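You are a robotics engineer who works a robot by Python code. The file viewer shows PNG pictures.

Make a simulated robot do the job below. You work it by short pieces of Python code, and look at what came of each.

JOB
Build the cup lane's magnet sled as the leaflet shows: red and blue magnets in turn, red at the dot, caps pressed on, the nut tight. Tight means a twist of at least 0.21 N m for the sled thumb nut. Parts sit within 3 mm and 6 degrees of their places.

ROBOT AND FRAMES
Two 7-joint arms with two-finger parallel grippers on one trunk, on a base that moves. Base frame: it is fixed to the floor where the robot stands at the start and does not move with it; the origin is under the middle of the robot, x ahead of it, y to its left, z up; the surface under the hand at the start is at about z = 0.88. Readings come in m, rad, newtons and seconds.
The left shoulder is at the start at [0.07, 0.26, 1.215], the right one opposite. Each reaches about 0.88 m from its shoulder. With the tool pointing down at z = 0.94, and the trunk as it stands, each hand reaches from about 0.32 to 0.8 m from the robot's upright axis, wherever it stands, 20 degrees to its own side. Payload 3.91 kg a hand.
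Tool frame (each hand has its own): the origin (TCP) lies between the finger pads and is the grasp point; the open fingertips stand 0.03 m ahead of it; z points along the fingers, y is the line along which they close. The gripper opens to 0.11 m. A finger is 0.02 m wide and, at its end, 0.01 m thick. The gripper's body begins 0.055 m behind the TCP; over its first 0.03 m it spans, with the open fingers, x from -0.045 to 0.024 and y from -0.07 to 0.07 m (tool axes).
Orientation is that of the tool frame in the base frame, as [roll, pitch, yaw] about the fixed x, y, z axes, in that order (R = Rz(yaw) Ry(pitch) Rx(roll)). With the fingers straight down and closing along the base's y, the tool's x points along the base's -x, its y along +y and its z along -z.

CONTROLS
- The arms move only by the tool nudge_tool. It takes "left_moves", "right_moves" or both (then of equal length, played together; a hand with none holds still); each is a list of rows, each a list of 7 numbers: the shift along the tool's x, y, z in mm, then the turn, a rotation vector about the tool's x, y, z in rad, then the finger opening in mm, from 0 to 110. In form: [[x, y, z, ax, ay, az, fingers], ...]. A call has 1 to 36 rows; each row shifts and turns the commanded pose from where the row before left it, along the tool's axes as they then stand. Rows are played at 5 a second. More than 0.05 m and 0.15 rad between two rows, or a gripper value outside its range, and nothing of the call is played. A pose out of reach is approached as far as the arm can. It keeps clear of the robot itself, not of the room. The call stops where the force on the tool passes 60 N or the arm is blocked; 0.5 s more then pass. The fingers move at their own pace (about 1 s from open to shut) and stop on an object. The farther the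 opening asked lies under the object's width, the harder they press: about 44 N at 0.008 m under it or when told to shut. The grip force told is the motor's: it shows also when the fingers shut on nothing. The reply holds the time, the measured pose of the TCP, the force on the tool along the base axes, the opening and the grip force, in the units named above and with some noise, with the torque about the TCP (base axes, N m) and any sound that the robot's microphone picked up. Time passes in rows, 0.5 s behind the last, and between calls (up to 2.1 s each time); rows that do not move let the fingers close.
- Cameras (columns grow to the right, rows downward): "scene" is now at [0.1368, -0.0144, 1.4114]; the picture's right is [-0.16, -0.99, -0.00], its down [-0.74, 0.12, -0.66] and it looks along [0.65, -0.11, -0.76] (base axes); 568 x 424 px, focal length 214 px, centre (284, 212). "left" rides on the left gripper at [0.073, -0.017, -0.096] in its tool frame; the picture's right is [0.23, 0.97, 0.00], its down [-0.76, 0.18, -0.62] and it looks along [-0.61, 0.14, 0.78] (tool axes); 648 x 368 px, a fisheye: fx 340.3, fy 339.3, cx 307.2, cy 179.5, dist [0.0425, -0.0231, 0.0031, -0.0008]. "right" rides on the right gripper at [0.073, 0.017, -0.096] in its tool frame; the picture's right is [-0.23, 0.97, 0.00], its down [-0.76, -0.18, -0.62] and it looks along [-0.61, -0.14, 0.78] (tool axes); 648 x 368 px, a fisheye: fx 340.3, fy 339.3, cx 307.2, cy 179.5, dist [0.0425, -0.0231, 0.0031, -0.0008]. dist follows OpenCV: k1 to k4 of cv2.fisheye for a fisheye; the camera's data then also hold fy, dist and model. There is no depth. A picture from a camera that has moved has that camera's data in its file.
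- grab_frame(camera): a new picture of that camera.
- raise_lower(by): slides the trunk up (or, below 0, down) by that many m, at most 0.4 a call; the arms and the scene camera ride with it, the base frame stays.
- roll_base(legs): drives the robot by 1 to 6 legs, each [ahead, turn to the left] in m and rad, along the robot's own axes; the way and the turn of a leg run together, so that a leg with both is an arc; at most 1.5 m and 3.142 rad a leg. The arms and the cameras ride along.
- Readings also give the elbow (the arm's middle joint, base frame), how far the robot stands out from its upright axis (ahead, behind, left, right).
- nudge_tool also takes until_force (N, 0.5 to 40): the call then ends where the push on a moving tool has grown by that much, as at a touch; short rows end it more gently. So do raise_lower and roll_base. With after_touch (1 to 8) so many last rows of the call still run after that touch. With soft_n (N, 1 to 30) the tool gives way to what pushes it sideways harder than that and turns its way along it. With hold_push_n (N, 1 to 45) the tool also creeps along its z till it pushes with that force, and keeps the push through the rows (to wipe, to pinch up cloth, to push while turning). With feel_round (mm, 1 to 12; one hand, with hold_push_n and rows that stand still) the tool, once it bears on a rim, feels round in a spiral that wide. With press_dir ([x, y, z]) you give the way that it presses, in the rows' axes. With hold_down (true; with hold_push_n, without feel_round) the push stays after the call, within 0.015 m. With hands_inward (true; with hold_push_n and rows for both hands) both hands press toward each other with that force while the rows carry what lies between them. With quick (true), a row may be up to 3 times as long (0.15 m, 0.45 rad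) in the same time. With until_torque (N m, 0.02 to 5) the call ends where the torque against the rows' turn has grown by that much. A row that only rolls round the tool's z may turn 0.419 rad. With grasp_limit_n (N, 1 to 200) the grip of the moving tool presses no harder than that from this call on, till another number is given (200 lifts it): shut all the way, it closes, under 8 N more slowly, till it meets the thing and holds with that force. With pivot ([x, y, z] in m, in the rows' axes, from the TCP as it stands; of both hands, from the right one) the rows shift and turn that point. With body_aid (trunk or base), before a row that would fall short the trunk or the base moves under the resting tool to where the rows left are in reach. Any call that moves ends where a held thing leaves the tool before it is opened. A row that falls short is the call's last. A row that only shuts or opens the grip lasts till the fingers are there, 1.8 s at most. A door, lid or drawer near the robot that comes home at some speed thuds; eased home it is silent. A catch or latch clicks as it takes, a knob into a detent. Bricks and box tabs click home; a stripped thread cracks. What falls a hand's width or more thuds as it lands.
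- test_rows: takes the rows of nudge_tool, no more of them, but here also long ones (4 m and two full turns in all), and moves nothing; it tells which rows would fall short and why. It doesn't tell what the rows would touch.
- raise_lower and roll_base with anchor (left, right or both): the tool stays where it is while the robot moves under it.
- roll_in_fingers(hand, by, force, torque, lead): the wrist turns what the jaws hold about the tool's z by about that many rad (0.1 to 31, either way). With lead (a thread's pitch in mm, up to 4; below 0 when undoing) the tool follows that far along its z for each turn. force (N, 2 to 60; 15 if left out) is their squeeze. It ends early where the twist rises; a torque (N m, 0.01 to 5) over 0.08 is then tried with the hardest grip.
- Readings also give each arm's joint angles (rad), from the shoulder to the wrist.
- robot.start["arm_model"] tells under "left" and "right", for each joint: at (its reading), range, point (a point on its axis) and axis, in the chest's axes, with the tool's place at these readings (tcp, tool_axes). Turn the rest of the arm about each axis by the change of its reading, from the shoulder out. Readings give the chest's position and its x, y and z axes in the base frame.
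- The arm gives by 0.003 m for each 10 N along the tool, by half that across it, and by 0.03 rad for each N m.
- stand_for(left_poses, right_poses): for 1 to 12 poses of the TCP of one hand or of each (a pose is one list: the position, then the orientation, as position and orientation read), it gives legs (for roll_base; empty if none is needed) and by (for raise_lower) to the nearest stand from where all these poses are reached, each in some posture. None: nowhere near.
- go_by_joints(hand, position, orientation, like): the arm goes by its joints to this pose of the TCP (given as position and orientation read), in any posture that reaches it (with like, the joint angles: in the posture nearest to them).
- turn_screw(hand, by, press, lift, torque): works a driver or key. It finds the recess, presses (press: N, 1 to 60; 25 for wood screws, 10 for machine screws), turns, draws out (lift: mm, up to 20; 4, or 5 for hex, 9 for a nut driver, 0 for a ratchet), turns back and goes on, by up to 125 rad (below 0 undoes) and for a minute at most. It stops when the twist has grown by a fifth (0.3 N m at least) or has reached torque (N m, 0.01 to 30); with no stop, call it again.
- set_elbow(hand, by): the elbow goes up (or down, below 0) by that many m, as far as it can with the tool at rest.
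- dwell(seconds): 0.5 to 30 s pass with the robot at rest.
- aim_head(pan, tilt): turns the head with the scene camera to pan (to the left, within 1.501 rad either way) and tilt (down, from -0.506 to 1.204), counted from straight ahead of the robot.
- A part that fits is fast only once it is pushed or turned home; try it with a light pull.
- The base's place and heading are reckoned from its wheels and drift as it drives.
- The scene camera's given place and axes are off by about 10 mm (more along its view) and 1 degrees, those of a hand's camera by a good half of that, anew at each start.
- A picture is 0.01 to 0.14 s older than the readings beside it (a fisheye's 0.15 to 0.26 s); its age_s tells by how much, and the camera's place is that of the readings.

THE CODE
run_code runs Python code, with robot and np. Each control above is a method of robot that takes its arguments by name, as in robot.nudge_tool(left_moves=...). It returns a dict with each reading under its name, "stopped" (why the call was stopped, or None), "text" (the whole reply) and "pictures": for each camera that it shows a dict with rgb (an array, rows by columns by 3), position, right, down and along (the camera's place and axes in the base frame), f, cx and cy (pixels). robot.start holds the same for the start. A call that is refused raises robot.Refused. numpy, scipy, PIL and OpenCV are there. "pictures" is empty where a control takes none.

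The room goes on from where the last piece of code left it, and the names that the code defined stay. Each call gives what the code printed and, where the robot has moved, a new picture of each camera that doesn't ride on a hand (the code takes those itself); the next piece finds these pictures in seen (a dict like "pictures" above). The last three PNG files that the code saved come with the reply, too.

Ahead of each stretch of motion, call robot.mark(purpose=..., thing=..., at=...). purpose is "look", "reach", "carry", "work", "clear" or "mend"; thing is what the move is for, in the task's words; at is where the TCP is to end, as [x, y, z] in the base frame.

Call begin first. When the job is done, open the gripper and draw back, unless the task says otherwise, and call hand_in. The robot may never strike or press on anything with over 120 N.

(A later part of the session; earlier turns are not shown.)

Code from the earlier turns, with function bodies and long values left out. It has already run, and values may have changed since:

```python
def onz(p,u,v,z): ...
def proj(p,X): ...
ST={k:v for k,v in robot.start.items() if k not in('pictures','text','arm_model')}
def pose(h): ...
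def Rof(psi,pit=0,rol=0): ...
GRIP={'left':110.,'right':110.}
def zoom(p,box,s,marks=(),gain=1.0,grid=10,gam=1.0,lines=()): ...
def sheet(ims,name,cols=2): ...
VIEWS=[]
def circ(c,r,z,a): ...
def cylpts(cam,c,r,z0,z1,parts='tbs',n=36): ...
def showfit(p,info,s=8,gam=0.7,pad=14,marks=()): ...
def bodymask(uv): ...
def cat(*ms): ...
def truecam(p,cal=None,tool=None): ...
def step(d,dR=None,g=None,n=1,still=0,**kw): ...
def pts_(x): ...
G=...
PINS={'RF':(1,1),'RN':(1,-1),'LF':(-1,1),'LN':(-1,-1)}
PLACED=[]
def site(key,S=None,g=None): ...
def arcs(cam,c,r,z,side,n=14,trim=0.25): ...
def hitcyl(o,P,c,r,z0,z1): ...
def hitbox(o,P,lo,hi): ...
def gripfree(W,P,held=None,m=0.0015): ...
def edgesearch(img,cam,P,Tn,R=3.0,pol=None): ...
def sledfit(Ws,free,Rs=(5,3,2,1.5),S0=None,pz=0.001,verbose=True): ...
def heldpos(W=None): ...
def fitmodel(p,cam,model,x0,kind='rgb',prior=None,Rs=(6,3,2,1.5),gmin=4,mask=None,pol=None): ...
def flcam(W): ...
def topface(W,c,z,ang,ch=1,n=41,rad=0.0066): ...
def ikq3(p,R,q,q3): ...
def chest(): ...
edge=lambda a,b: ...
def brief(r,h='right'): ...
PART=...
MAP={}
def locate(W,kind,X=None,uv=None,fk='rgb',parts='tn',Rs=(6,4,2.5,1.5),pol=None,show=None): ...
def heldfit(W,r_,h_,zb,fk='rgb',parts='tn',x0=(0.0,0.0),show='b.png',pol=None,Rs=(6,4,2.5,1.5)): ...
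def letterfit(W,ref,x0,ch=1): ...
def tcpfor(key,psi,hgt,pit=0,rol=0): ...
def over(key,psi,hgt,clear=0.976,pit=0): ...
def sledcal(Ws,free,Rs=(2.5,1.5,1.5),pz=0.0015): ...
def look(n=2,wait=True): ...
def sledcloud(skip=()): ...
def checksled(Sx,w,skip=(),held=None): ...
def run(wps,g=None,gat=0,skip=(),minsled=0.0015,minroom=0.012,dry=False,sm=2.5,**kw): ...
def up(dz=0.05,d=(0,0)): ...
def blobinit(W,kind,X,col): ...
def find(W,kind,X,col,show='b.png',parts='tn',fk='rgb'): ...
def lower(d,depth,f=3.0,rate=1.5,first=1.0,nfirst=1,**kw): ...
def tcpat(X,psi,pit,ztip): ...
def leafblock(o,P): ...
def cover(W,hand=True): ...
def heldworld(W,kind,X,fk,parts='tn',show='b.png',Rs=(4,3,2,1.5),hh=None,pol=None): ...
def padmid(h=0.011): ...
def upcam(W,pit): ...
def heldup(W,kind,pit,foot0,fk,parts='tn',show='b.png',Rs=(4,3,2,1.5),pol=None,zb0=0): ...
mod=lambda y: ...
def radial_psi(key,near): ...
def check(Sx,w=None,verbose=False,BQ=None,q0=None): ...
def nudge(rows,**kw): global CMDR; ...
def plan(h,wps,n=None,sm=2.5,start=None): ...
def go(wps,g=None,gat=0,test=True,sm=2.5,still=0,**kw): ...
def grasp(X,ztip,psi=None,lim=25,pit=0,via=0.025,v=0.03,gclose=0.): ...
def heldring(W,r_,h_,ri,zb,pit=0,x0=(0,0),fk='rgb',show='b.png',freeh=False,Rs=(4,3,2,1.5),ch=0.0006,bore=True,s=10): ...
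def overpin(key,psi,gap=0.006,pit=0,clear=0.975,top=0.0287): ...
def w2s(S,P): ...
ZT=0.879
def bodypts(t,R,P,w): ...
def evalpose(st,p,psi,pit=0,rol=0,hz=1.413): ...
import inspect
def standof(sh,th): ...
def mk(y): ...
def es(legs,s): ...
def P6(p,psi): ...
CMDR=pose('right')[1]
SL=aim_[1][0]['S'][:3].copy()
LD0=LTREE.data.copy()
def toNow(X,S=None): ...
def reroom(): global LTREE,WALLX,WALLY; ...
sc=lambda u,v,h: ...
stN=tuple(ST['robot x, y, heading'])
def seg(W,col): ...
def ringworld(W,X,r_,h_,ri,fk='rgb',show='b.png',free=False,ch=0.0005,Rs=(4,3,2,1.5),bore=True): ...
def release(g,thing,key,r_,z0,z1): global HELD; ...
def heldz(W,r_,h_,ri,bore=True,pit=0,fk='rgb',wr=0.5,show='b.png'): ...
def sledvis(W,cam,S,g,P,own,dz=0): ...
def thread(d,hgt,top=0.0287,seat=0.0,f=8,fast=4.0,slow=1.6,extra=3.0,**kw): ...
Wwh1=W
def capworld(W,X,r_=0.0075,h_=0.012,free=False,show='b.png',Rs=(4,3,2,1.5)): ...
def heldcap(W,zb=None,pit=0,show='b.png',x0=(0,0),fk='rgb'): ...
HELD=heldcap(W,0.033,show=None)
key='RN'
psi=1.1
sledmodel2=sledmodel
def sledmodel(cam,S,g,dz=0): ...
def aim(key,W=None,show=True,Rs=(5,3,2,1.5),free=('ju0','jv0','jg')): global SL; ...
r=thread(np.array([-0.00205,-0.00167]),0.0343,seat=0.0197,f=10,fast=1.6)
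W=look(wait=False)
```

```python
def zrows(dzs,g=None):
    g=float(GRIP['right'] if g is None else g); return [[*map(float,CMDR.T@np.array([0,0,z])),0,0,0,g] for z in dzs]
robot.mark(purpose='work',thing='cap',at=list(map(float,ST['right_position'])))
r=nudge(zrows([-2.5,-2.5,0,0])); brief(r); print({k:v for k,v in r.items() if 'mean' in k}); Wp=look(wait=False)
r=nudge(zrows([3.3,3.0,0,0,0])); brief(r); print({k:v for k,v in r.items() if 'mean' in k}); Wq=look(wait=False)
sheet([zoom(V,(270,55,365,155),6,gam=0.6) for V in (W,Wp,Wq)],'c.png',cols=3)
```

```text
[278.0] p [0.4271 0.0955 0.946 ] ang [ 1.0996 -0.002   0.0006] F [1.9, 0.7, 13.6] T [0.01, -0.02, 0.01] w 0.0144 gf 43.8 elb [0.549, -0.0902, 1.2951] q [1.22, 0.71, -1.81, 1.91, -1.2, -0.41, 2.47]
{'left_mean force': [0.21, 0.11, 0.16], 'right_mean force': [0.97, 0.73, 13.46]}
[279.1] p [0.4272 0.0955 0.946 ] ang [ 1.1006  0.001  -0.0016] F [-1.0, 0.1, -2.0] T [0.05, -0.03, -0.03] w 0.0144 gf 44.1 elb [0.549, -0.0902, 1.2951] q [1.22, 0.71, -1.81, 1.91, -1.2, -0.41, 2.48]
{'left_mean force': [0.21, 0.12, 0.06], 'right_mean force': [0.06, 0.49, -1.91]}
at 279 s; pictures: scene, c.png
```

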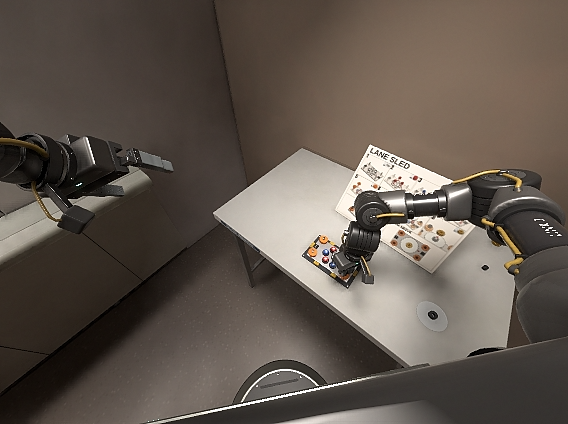

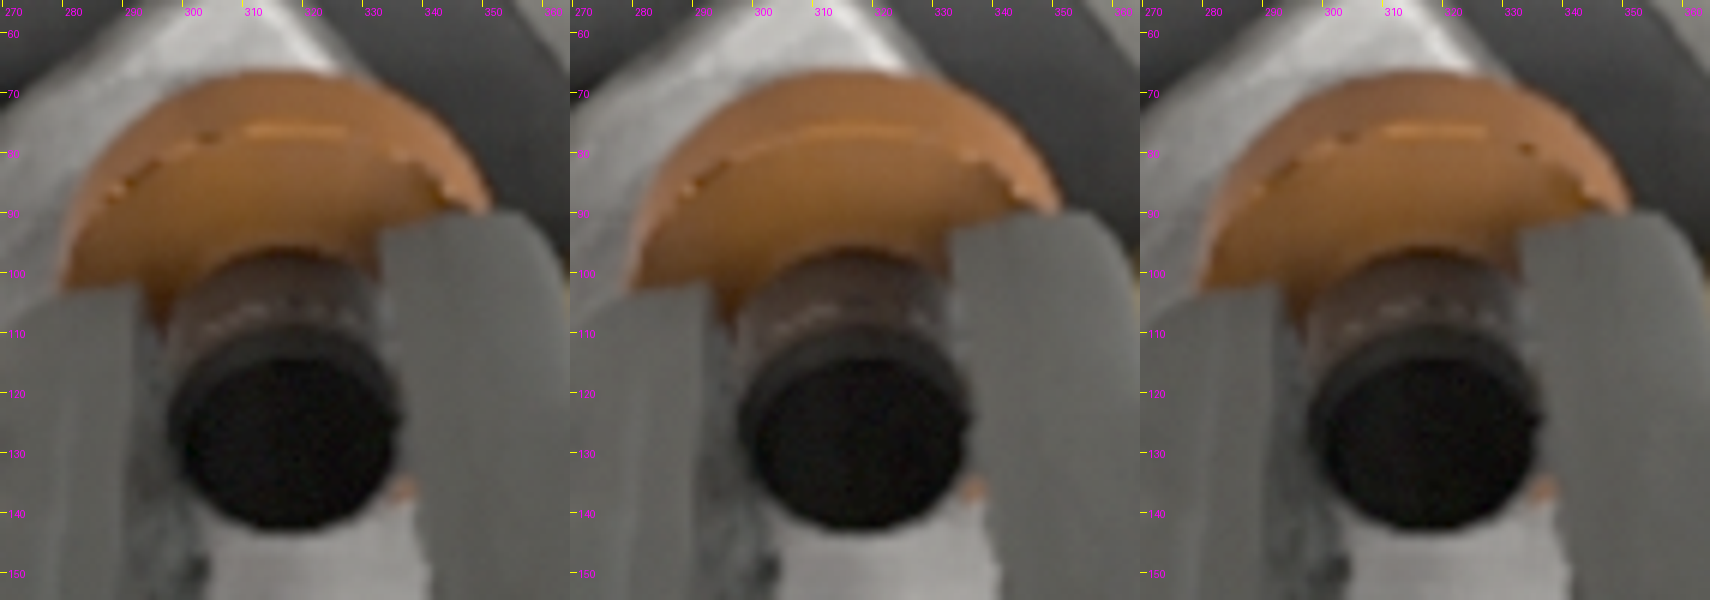

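```python
X=onz(truecam(Wwh1),203.5,167.5,ZT+0.0125)[:2]; print(X,MAP['cap1']); x=capworld(Wwh1,X,show='b.png'); print(onz(truecam(Wwh1),84,251,ZT+0.008))
MAP['cap1']=x[:2]; X=x[:2]
for psi in (1.1,0.7):
    wp=[dict(p=[0.535,-0.18,0.975],psi=1.1),dict(p=[0.68,-0.272,0.965],psi=psi),dict(p=tcpat(X,psi,0,0.036),psi=psi,v=0.025),dict(p=tcpat(X,psi,0,0.003),psi=psi,v=0.025)]
    run(up(0.04)+wp,skip=('RN',),dry=True)
```

```text
[ 0.7772 -0.2809] [ 0.7836 -0.2813]
at [ 0.7777 -0.2797] r,h [ 8.02 12.15] rms 0.22 13
[ 0.9271 -0.2957  0.887 ]
clearance {'leaf': (0.022, 'wrist', 21), 'wy': (0.116, 'elbow', 11), 'wx': (0.13, 'grip', 20)} q7 0.88 2.58 ik 0.0122 rows 22
sled clearance (0.0283, 'r0', 0.0)
every row is in reach
clearance {'leaf': (0.022, 'wrist', 21), 'wy': (0.116, 'elbow', 11), 'wx': (0.134, 'grip', 21)} q7 1.28 2.58 ik 0.0121 rows 22
sled clearance (0.0283, 'r0', 0.0)
every row is in reach
at 279 s; pictures: scene, b.png
```

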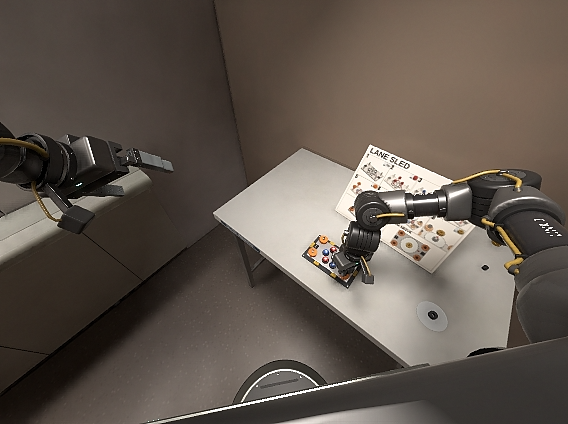

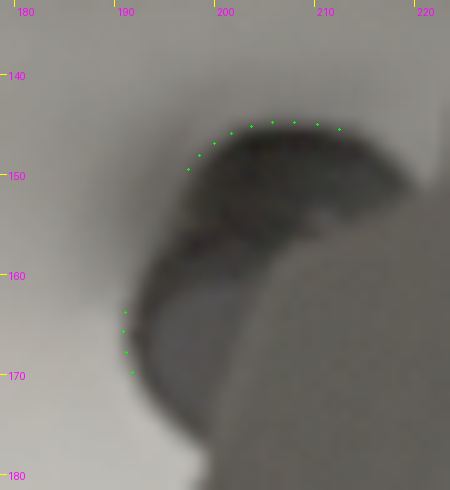

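```python
for psi,pit in ((0.7,-0.1),(0.5,-0.12),(0.9,-0.12)):
    wp=[dict(p=[0.535,-0.18,0.975],psi=1.0),dict(p=[0.68,-0.275,0.965],psi=psi,pit=pit),dict(p=tcpat(X,psi,pit,0.036),psi=psi,pit=pit,v=0.025),dict(p=tcpat(X,psi,pit,0.003),psi=psi,pit=pit,v=0.025)]
    Sx=run(up(0.04)+wp,skip=('RN',),dry=True); print(evalpose(stN,tcpat(X,psi,pit,0.003),psi,pit))
```

```text
clearance {'leaf': (0.046, 'grip', 16), 'wy': (0.107, 'elbow', 12), 'wx': (0.14, 'grip', 20)} q7 1.48 2.59 ik 0.0 rows 22
sled clearance (0.0283, 'r0', 0.0)
every row is in reach
({'leaf': (0.062, 'wrist'), 'wy': (0.212, 'grip'), 'wx': (0.14, 'grip')}, np.float64(0.0), array([ 0.96,  1.12, -1.9 ,  0.57, -0.66,  0.54,  1.5 ]))
clearance {'leaf': (0.044, 'grip', 15), 'wy': (0.105, 'elbow', 12), 'wx': (0.149, 'grip', 20)} q7 1.71 2.59 ik 0.0 rows 22
sled clearance (0.0283, 'r0', 0.0)
every row is in reach
({'leaf': (0.067, 'wrist'), 'wy': (0.209, 'grip'), 'wx': (0.149, 'grip')}, np.float64(0.0), array([ 0.97,  1.16, -1.9 ,  0.67, -0.62,  0.46,  1.73]))
clearance {'leaf': (0.054, 'grip', 16), 'wy': (0.105, 'elbow', 12), 'wx': (0.137, 'grip', 21)} q7 1.29 2.59 ik 0.0 rows 22
sled clearance (0.0283, 'r0', 0.0)
every row is in reach
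({'leaf': (0.065, 'grip'), 'wy': (0.197, 'cam'), 'wx': (0.137, 'grip')}, np.float64(0.0), array([ 0.94,  1.13, -1.9 ,  0.56, -0.63,  0.58,  1.31]))
at 279 s; pictures: scene
```

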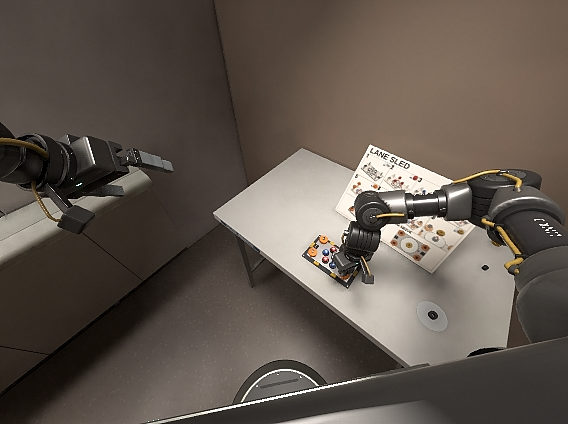

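```python
def release(g,thing,key,r_,z0,z1):
    global HELD
    robot.mark(purpose='clear',thing=thing,at=list(map(float,ST['right_position'])))
    f=ST['right_force'][2]; r=step([0,0,0.0003*f if f>2.5 else 0],g=g); HELD=None; PLACED.append((key,r_,z0,z1)); return r
release(28,'cap','RN',0.008,0.0203,0.0333)
psi,pit=0.7,-0.1
robot.mark(purpose='reach',thing='cap',at=list(map(float,tcpat(X,psi,pit,0.004))))
wp=[dict(p=[0.535,-0.18,0.975],psi=1.0),dict(p=[0.68,-0.275,0.965],psi=psi,pit=pit),dict(p=tcpat(X,psi,pit,0.036),psi=psi,pit=pit,v=0.025)]
r=run(up(0.036)+wp,skip=('RN',),minroom=0.02)
W=look(3); Wc1=W; X=capworld(W,X,*PART['cap'])[:2]; zoom(W,(0,0,648,368),2,gam=0.7,grid=40).save('a.png')
```

```text
[279.9] p [0.4256 0.0939 0.9465] ang [ 1.1006  0.001  -0.0016] F [-0.6, 0.1, 0.1] T [0.02, -0.02, -0.02] w 0.0285 gf 0.1 elb [0.549, -0.0902, 1.2951] q [1.22, 0.71, -1.81, 1.91, -1.2, -0.41, 2.48]
clearance {'leaf': (0.047, 'grip', 15), 'wy': (0.107, 'elbow', 12), 'wx': (0.14, 'grip', 19)} q7 1.46 2.58 ik 0.0 rows 20
sled clearance (0.0305, 'r0', 0.0)
[284.2] p [ 0.777  -0.2806  0.9453] ang [ 0.7016 -0.101   0.0056] F [0.6, -0.8, 0.0] T [0.02, 0.0, -0.02] w 0.0285 gf 0.0 elb [0.5392, -0.2789, 1.3265] q [1.05, 1.22, -1.87, 0.7, -0.76, 0.46, 1.44]
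at [ 0.7784 -0.2795] r,h [ 7.94 12.94] rms 0.14 36
at 285 s; pictures: scene, b.png, a.png
```

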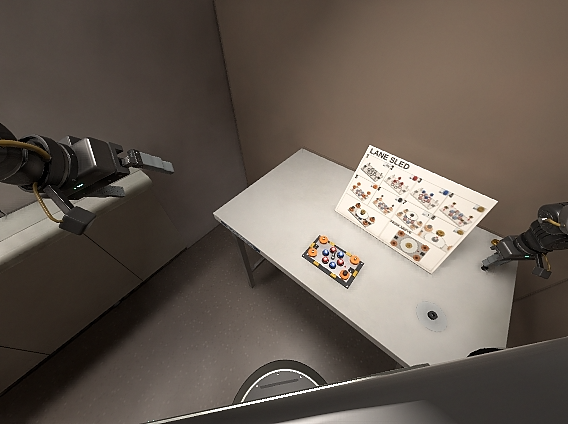

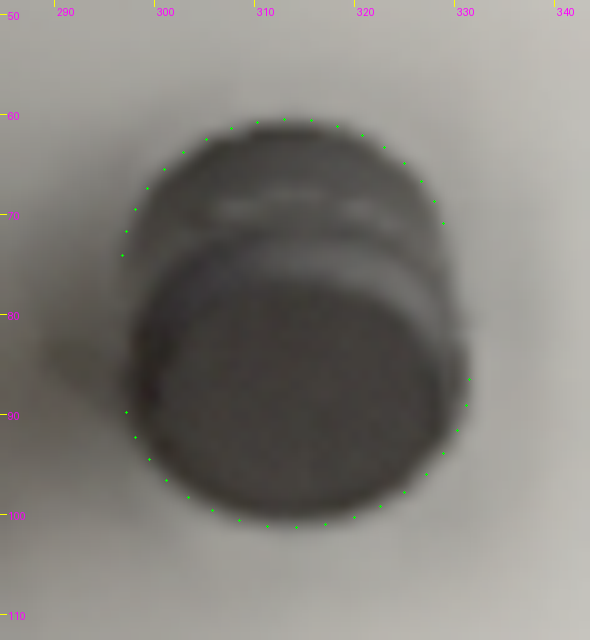

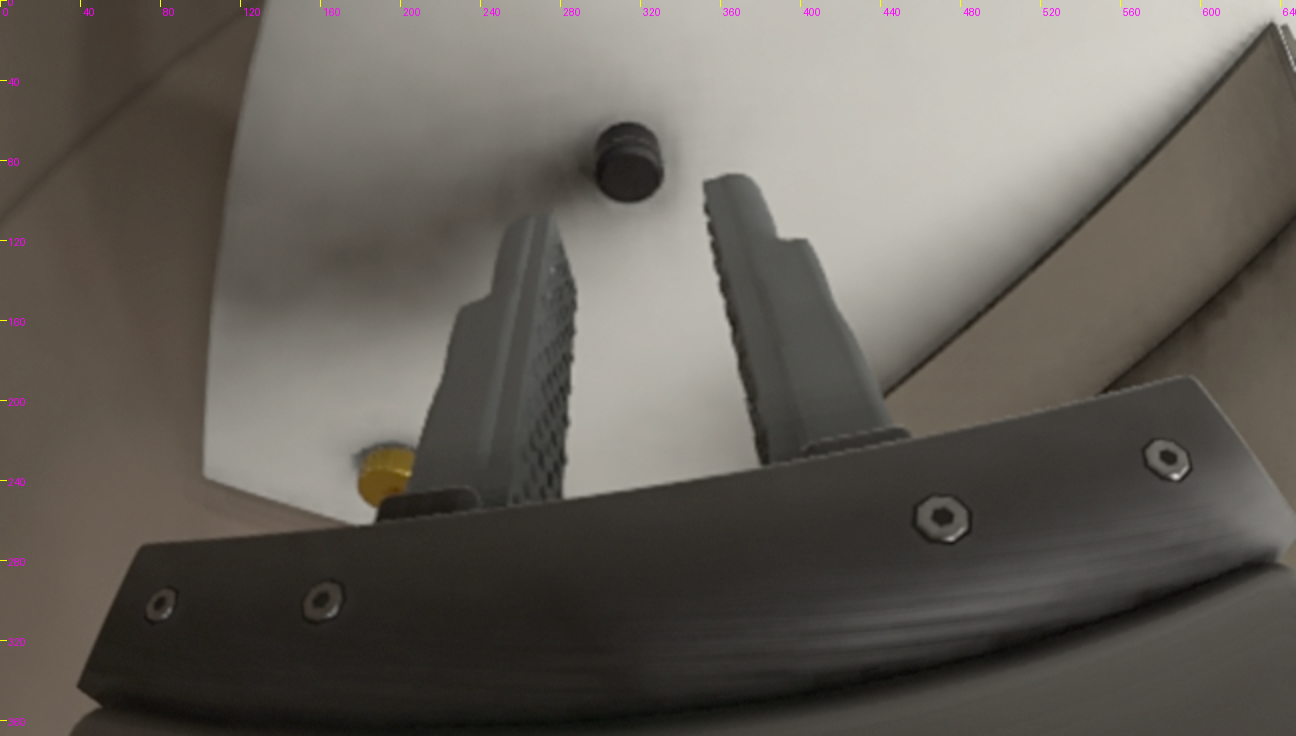

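```python
r=grasp(X,0.004,pit=pit,via=0.02,lim=45)
W=look(4,wait=False); Wc1b=W; print((pose('right')[0][2]-ZT)/np.cos(pit))
for zb in (0.033,0.034,0.035): heldcap(W,zb,pit=pit,show='b.png' if zb==0.034 else None)
```

```text
clearance {'leaf': (0.057, 'grip', 0), 'wy': (0.211, 'elbow', 0), 'wx': (0.139, 'grip', 0)} q7 1.47 1.72 ik 0.0 rows 4
[286.9] p [ 0.7754 -0.2821  0.9129] ang [ 0.7016 -0.102   0.0046] F [0.0, -0.5, -0.3] T [0.0, 0.0, 0.04] w 0.0147 gf 43.6 elb [0.5369, -0.2642, 1.2993] q [0.97, 1.14, -1.93, 0.6, -0.63, 0.54, 1.52]
0.03407020913377548
foot in tool [ 0.4  -0.22 32.96] r,h [ 7.84 12.92] rms 0.39 36
foot in tool [-0.18 -0.31 34.02] r,h [ 7.93 12.92] rms 0.4 36
foot in tool [-0.77 -0.4  35.08] r,h [ 8.03 12.93] rms 0.42 36
at 287 s; pictures: scene, b.png
```

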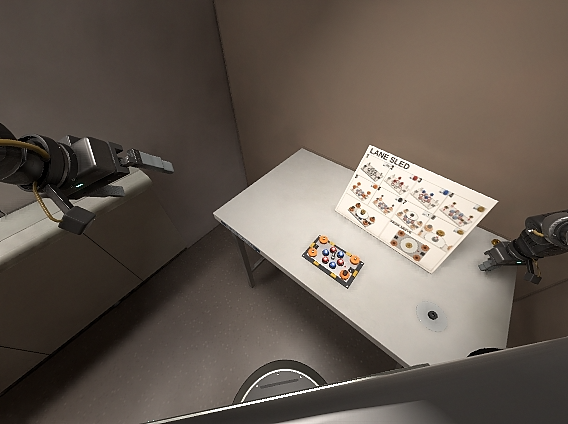

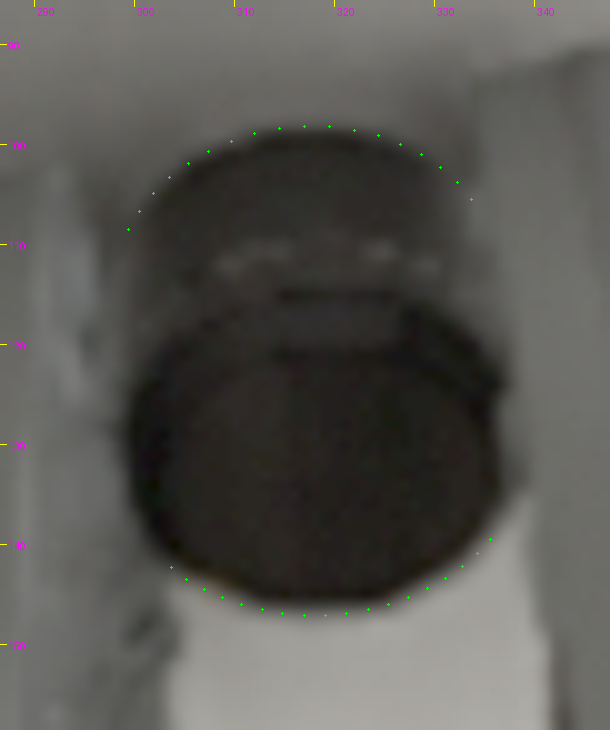

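```python
HELD=heldcap(W,0.0339,pit=pit,show=None)
key='RF'; psi=1.0
robot.mark(purpose='carry',thing='cap',at=list(map(float,tcpfor(key,psi,0.0203,pit))))
r=run(up(0.042,(-0.015,0))+[dict(p=[0.66,-0.275,0.968],pit=pit,psi=0.8),dict(p=[0.535,-0.17,0.976],pit=pit,psi=0.9)]+overpin(key,psi,clear=0.976,gap=0.005,pit=pit),minroom=0.02)
d,hgt=aim(key); H2=heldcap(VIEWS[-1],0.0339,pit=pit,show=None)
```

```text
foot in tool [-0.13 -0.3  33.91] r,h [ 7.92 12.92] rms 0.4 36
clearance {'leaf': (0.049, 'grip', 3), 'wy': (0.096, 'elbow', 6), 'wx': (0.142, 'grip', 0)} q7 1.49 2.44 ik 0.0 rows 19
sled clearance (0.0043, 'RF', 19.0)
[291.1] p [0.4978 0.0905 0.9583] ang [ 0.9976 -0.096  -0.0006] F [-0.2, -0.3, 0.8] T [-0.01, -0.02, -0.01] w 0.0147 gf 44.1 elb [0.5613, -0.1341, 1.3132] q [1.23, 0.85, -1.76, 1.83, -1.12, -0.39, 2.34]
sled [ 0.463   0.1576 -1.5832  0.0006] med 0.19 n 269
jig [0.26, 0.71, 2.79] to go (mm) [-1.49 -1.58] part bottom above plate 31.6
foot in tool [-0.06 -0.19 33.91] r,h [ 7.91 12.93] rms 0.34 34
at 292 s; pictures: scene, a.png, b.png
```

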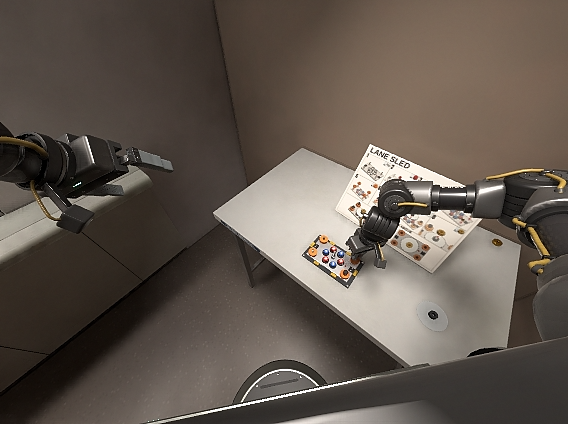

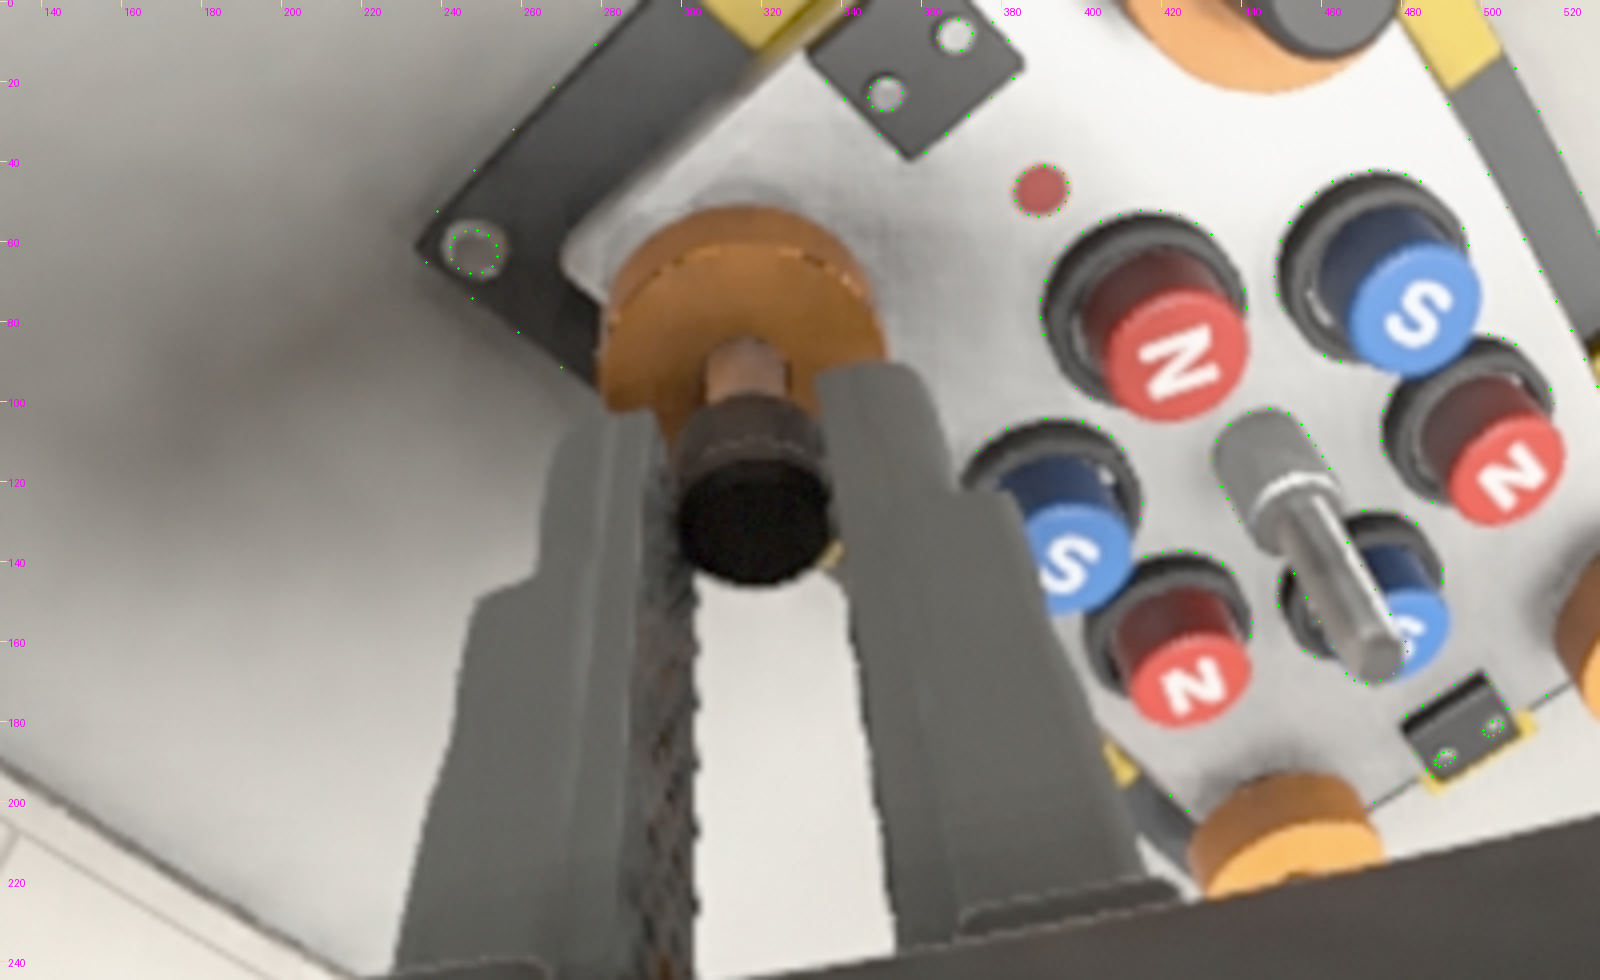

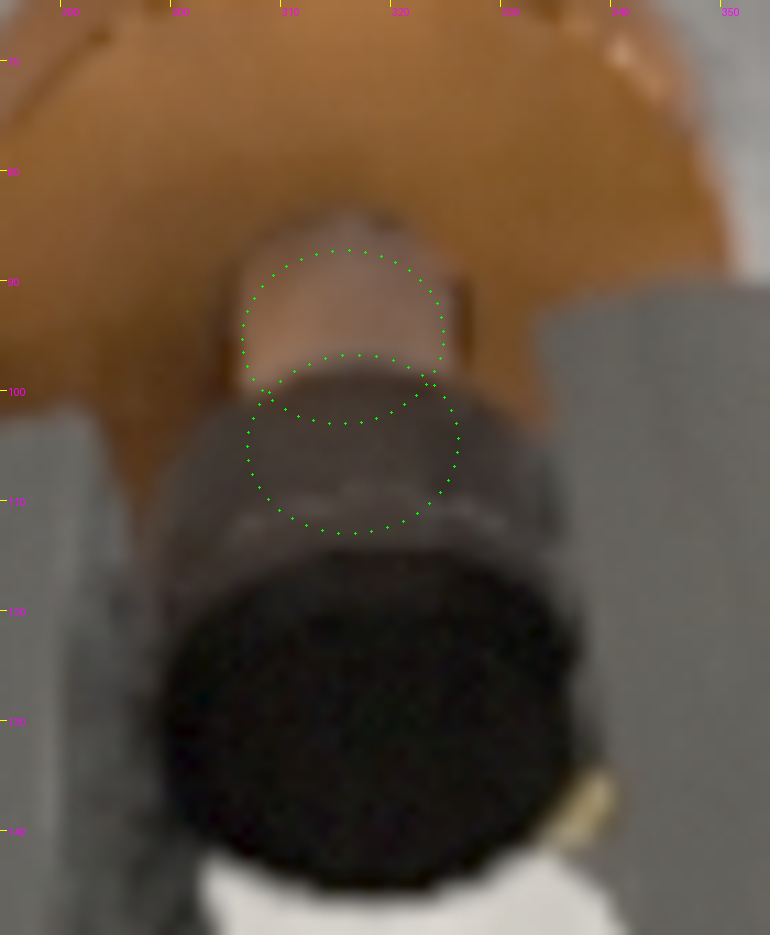

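```python
robot.mark(purpose='work',thing='cap',at=list(map(float,tcpfor(key,psi,0.0203,pit))))
r=thread(d,hgt,seat=0.0203,f=14,fast=1.6,extra=6.5); print('bottom above plate',(heldpos()[2]-G['zp'])*1000)
W=look(wait=False); d,hgt=aim('RF',W); H2=heldcap(W,0.0339,pit=pit,show=None,x0=HELD['xy'])
```

```text
[295.0] p [0.4968 0.0911 0.9464] ang [ 0.9966 -0.103  -0.0026] F [1.7, 0.9, 2.4] T [0.03, 0.04, -0.01] w 0.0147 gf 44.0 elb [0.5581, -0.1326, 1.3106] q [1.21, 0.84, -1.78, 1.81, -1.07, -0.42, 2.32]
   >> heard: snap
   >> stopped in row 13 (right hand): the force on the tool changed by as much as was asked; the commanded pose now lies on the row's line, as far along as the tool got
13 rows
bottom above plate 20.180930311199496
sled [ 0.464   0.1601 -1.5867  0.0006] med 0.15 n 232
jig [0.07, 0.63, 3.35] to go (mm) [-0.13 -0.26] part bottom above plate 19.6
foot in tool [ 0.03 -0.39 33.88] r,h [ 7.95 12.93] rms 0.61 35
at 295 s; pictures: scene, a.png, b.png
```

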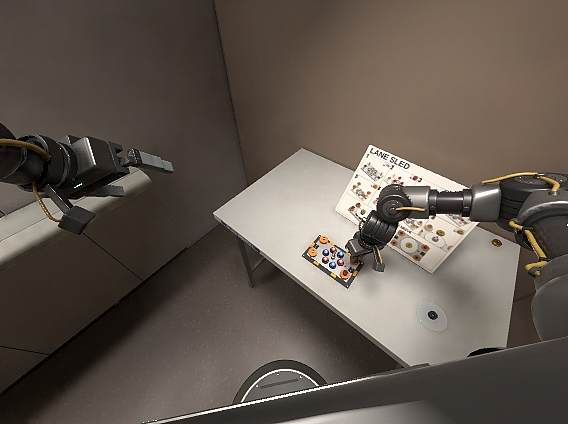

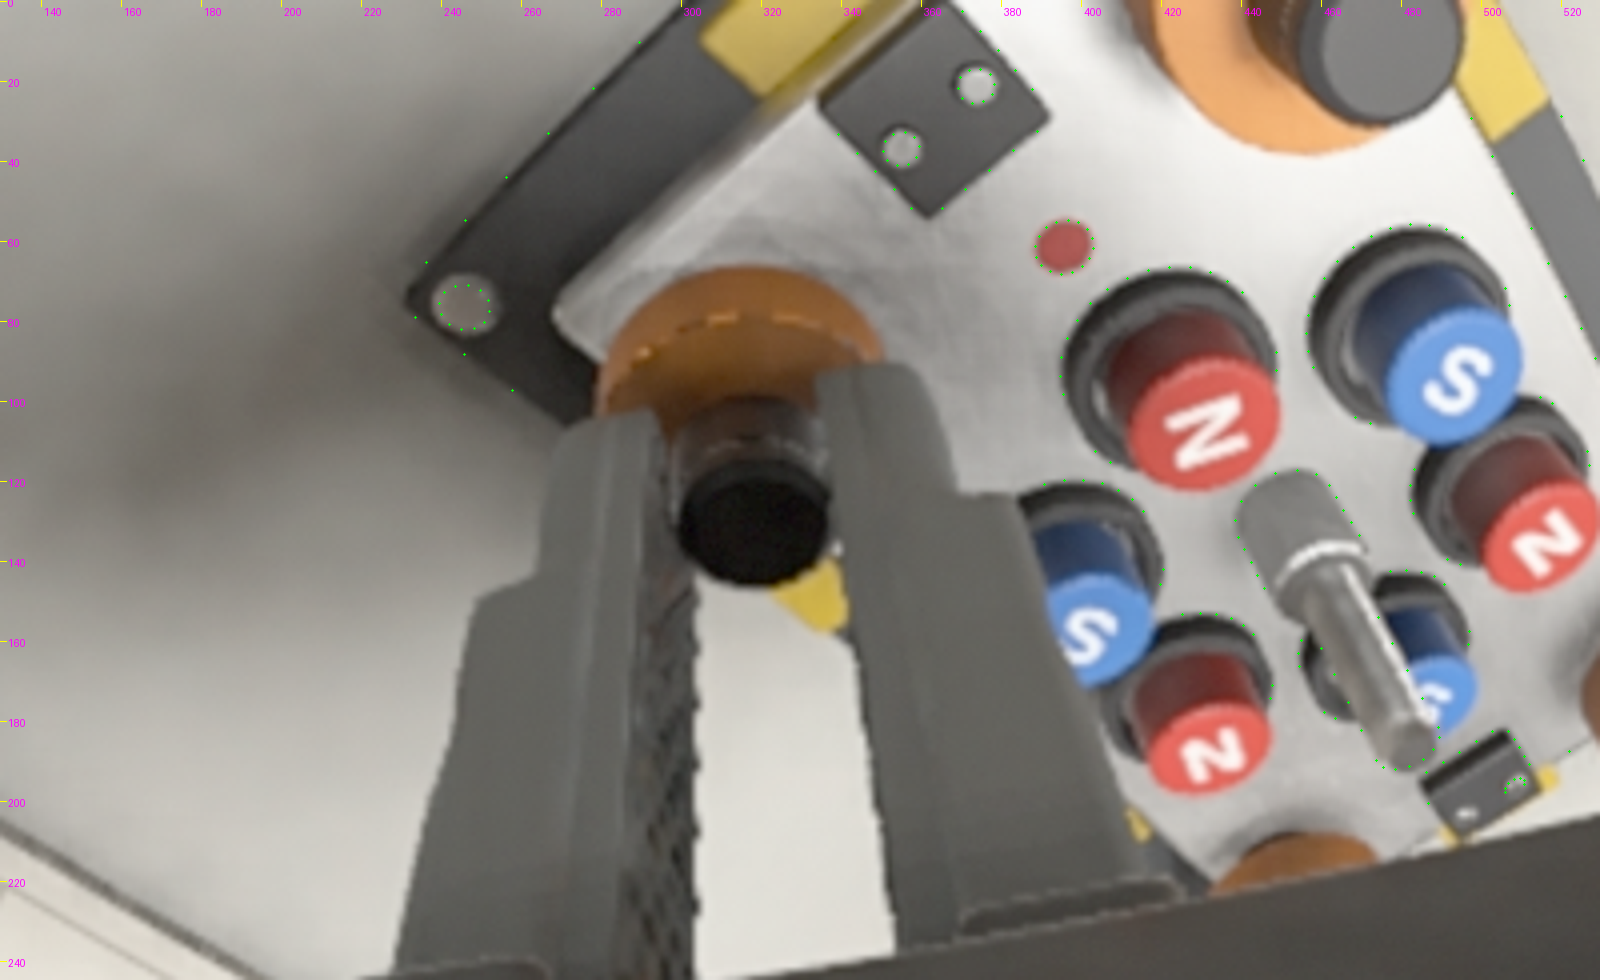

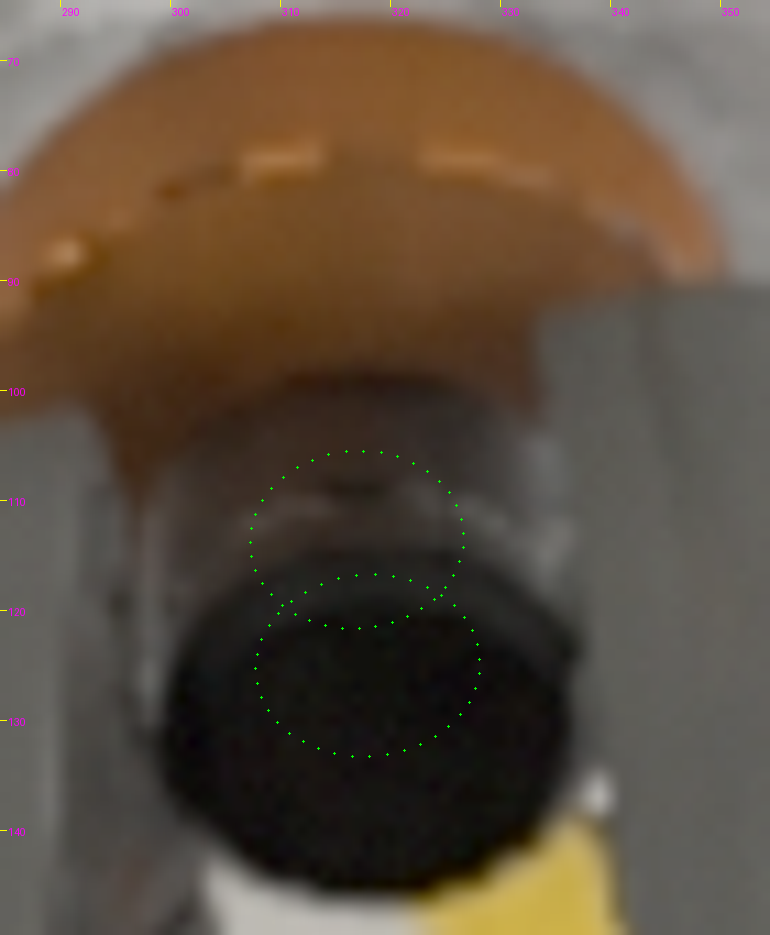

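```python
r=nudge(zrows([1.8,0,0,0])); brief(r); print(r['right_mean force']); Wq=look(wait=False)
sheet([zoom(V,(270,55,365,155),6,gam=0.6) for V in (W,Wq)],'c.png',cols=2)
```

```text
[295.8] p [0.4969 0.0911 0.9464] ang [ 0.9966 -0.101  -0.0016] F [0.1, 0.5, -2.0] T [0.01, 0.09, -0.03] w 0.0147 gf 44.0 elb [0.5581, -0.1326, 1.3106] q [1.21, 0.84, -1.78, 1.81, -1.07, -0.41, 2.32]
[-0.05, 0.38, -2.14]
at 296 s; pictures: scene, c.png
```

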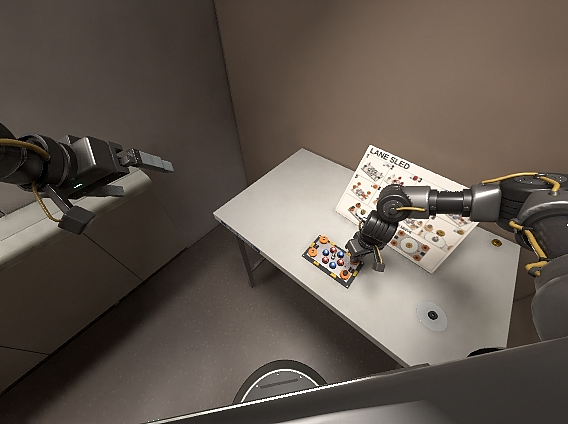

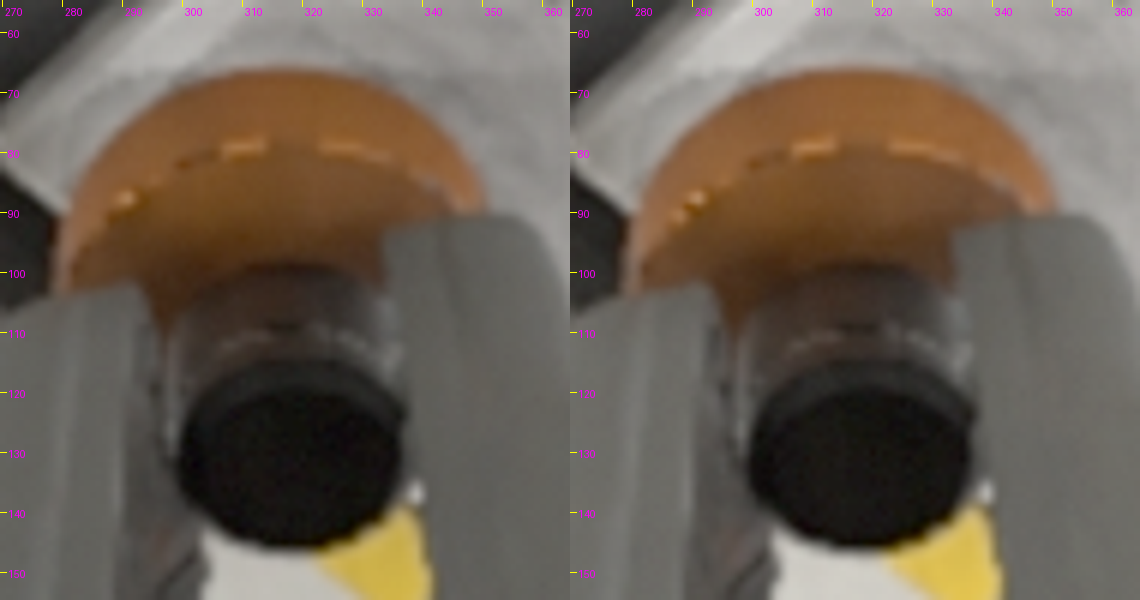

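```python
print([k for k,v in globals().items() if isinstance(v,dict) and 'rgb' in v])
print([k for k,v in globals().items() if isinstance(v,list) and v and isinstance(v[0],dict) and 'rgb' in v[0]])
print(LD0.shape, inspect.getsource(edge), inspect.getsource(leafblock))
import matplotlib; matplotlib.use('Agg'); import matplotlib.pyplot as plt
fig,ax=plt.subplots(1,2,figsize=(14,7)); ax[0].scatter(LD0[:,0],LD0[:,1],c=LD0[:,2],s=2); ax[0].axis('equal'); ax[1].scatter(LD0[:,0],LD0[:,2],c=LD0[:,1],s=2); ax[1].axis('equal')
for k in ('cap3','cap4','nut'): ax[0].plot(*MAP[k],'ro')
ax[0].axvline(0.99); ax[1].axvline(0.99); plt.savefig('a.png',dpi=80)
```

```text
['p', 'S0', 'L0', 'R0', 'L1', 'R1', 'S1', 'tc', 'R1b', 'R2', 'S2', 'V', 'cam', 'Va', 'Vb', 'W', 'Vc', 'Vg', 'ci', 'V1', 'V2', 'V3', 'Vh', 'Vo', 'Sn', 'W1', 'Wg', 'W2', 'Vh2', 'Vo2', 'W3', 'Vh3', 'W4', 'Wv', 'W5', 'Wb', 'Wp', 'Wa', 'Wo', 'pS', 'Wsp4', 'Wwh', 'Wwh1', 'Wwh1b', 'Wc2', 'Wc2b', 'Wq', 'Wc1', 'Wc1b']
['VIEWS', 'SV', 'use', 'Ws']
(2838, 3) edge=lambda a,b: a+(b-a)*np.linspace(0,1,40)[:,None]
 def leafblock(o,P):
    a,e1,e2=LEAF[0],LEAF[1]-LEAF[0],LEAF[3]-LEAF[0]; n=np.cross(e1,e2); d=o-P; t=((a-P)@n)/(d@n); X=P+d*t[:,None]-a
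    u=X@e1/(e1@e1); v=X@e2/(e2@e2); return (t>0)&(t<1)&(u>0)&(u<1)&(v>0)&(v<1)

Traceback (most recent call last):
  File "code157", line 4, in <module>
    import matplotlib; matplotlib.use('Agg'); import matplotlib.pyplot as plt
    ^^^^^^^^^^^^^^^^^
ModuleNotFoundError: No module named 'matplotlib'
at 296 s; pictures: none, as the robot has not moved
```

```python
seenids=set(); cands=[]
allv=[(k,v) for k,v in globals().items() if isinstance(v,dict) and 'rgb' in v]+[(f'V{i}_',v) for i,v in enumerate(VIEWS)]
for k,v in allv:
    if id(v['rgb']) in seenids: continue
    seenids.add(id(v['rgb']))
    for nm,X in (('cap3',(0.9345,-0.0582)),('cap4',(0.9147,0.097))):
        P=np.array([[*X,ZT+0.01]]); 
        if (P[0]-v['position'])@v['along']<=0: continue
        uv=proj(v,P)[0]; H,Wd=v['rgb'].shape[:2]
        if 0<uv[0]<Wd and 0<uv[1]<H and not leafblock(np.array(v['position']),P)[0]:
            if Wd==648 and not bodymask(uv[None])[0]: continue
            print(k,nm,uv.round(),np.round(v['position'],3)); cands.append((k,v))
print(LD0[::60].round(3).tolist()[-14:])
```

```text
R1 cap3 [525. 195.] [ 0.592 -0.297  1.205]
R1b cap3 [525. 195.] [ 0.592 -0.297  1.205]
R2 cap3 [526. 197.] [ 0.592 -0.298  1.202]
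W4 cap3 [485.  37.] [ 0.84  -0.145  1.049]
W5 cap3 [469. 144.] [ 0.799 -0.281  1.07 ]
W5 cap4 [567. 144.] [ 0.799 -0.281  1.07 ]
V28_ cap3 [537.  82.] [ 0.847 -0.144  0.995]
[[0.747, -0.167, 1.096], [0.75, -0.167, 1.103], [0.754, -0.167, 1.109], [0.758, -0.168, 1.115], [0.761, -0.168, 1.122], [0.765, -0.168, 1.128], [0.768, -0.169, 1.135], [0.772, -0.169, 1.141], [0.775, -0.169, 1.147], [0.778, -0.17, 1.154], [0.782, -0.17, 1.16], [0.822, -0.089, 0.88], [0.822, -0.089, 1.08], [0.848, 0.157, 1.05]]
at 296 s; pictures: none, as the robot has not moved
```

```python
D=dict(cands)
def ov(V,s=2,gam=0.6):
    cam=truecam(V) if 'rp' in V else V
    P=LD0[::3]; P=P[((P-cam['position'])@cam['along'])>0.01]; uv=proj(cam,P)
    return zoom(V,(0,0,648,368),s,gam=gam,grid=40,lines=[uv[::2]])
zoom(D['W5'],(330,0,648,240),5,gam=0.55,grid=20).save('a.png')
ov(D['W5']).save('b.png'); zoom(D['W4'],(0,0,648,368),2,gam=0.55,grid=40).save('c.png')
print(LD0[-200::6].round(3).tolist())
```

```text
[[0.853, 0.253, 1.152], [0.787, -0.141, 1.16], [0.795, -0.097, 1.16], [0.803, -0.053, 1.159], [0.81, -0.01, 1.159], [0.818, 0.034, 1.159], [0.826, 0.078, 1.159], [0.834, 0.122, 1.159], [0.841, 0.165, 1.158], [0.849, 0.209, 1.158], [0.857, 0.253, 1.158], [0.802, -0.089, 0.89], [0.802, -0.089, 0.91], [0.802, -0.089, 0.93], [0.802, -0.089, 0.95], [0.802, -0.089, 0.97], [0.802, -0.089, 0.99], [0.802, -0.089, 1.01], [0.802, -0.089, 1.03], [0.802, -0.089, 1.05], [0.802, -0.089, 1.07], [0.802, -0.089, 1.09], [0.828, 0.157, 0.88], [0.828, 0.157, 0.9], [0.828, 0.157, 0.92], [0.828, 0.157, 0.94], [0.828, 0.157, 0.96], [0.828, 0.157, 0.98], [0.828, 0.157, 1.0], [0.828, 0.157, 1.02], [0.828, 0.157, 1.04], [0.828, 0.157, 1.06], [0.828, 0.157, 1.08], [0.828, 0.157, 1.1]]
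at 296 s; pictures: a.png, b.png, c.png
```

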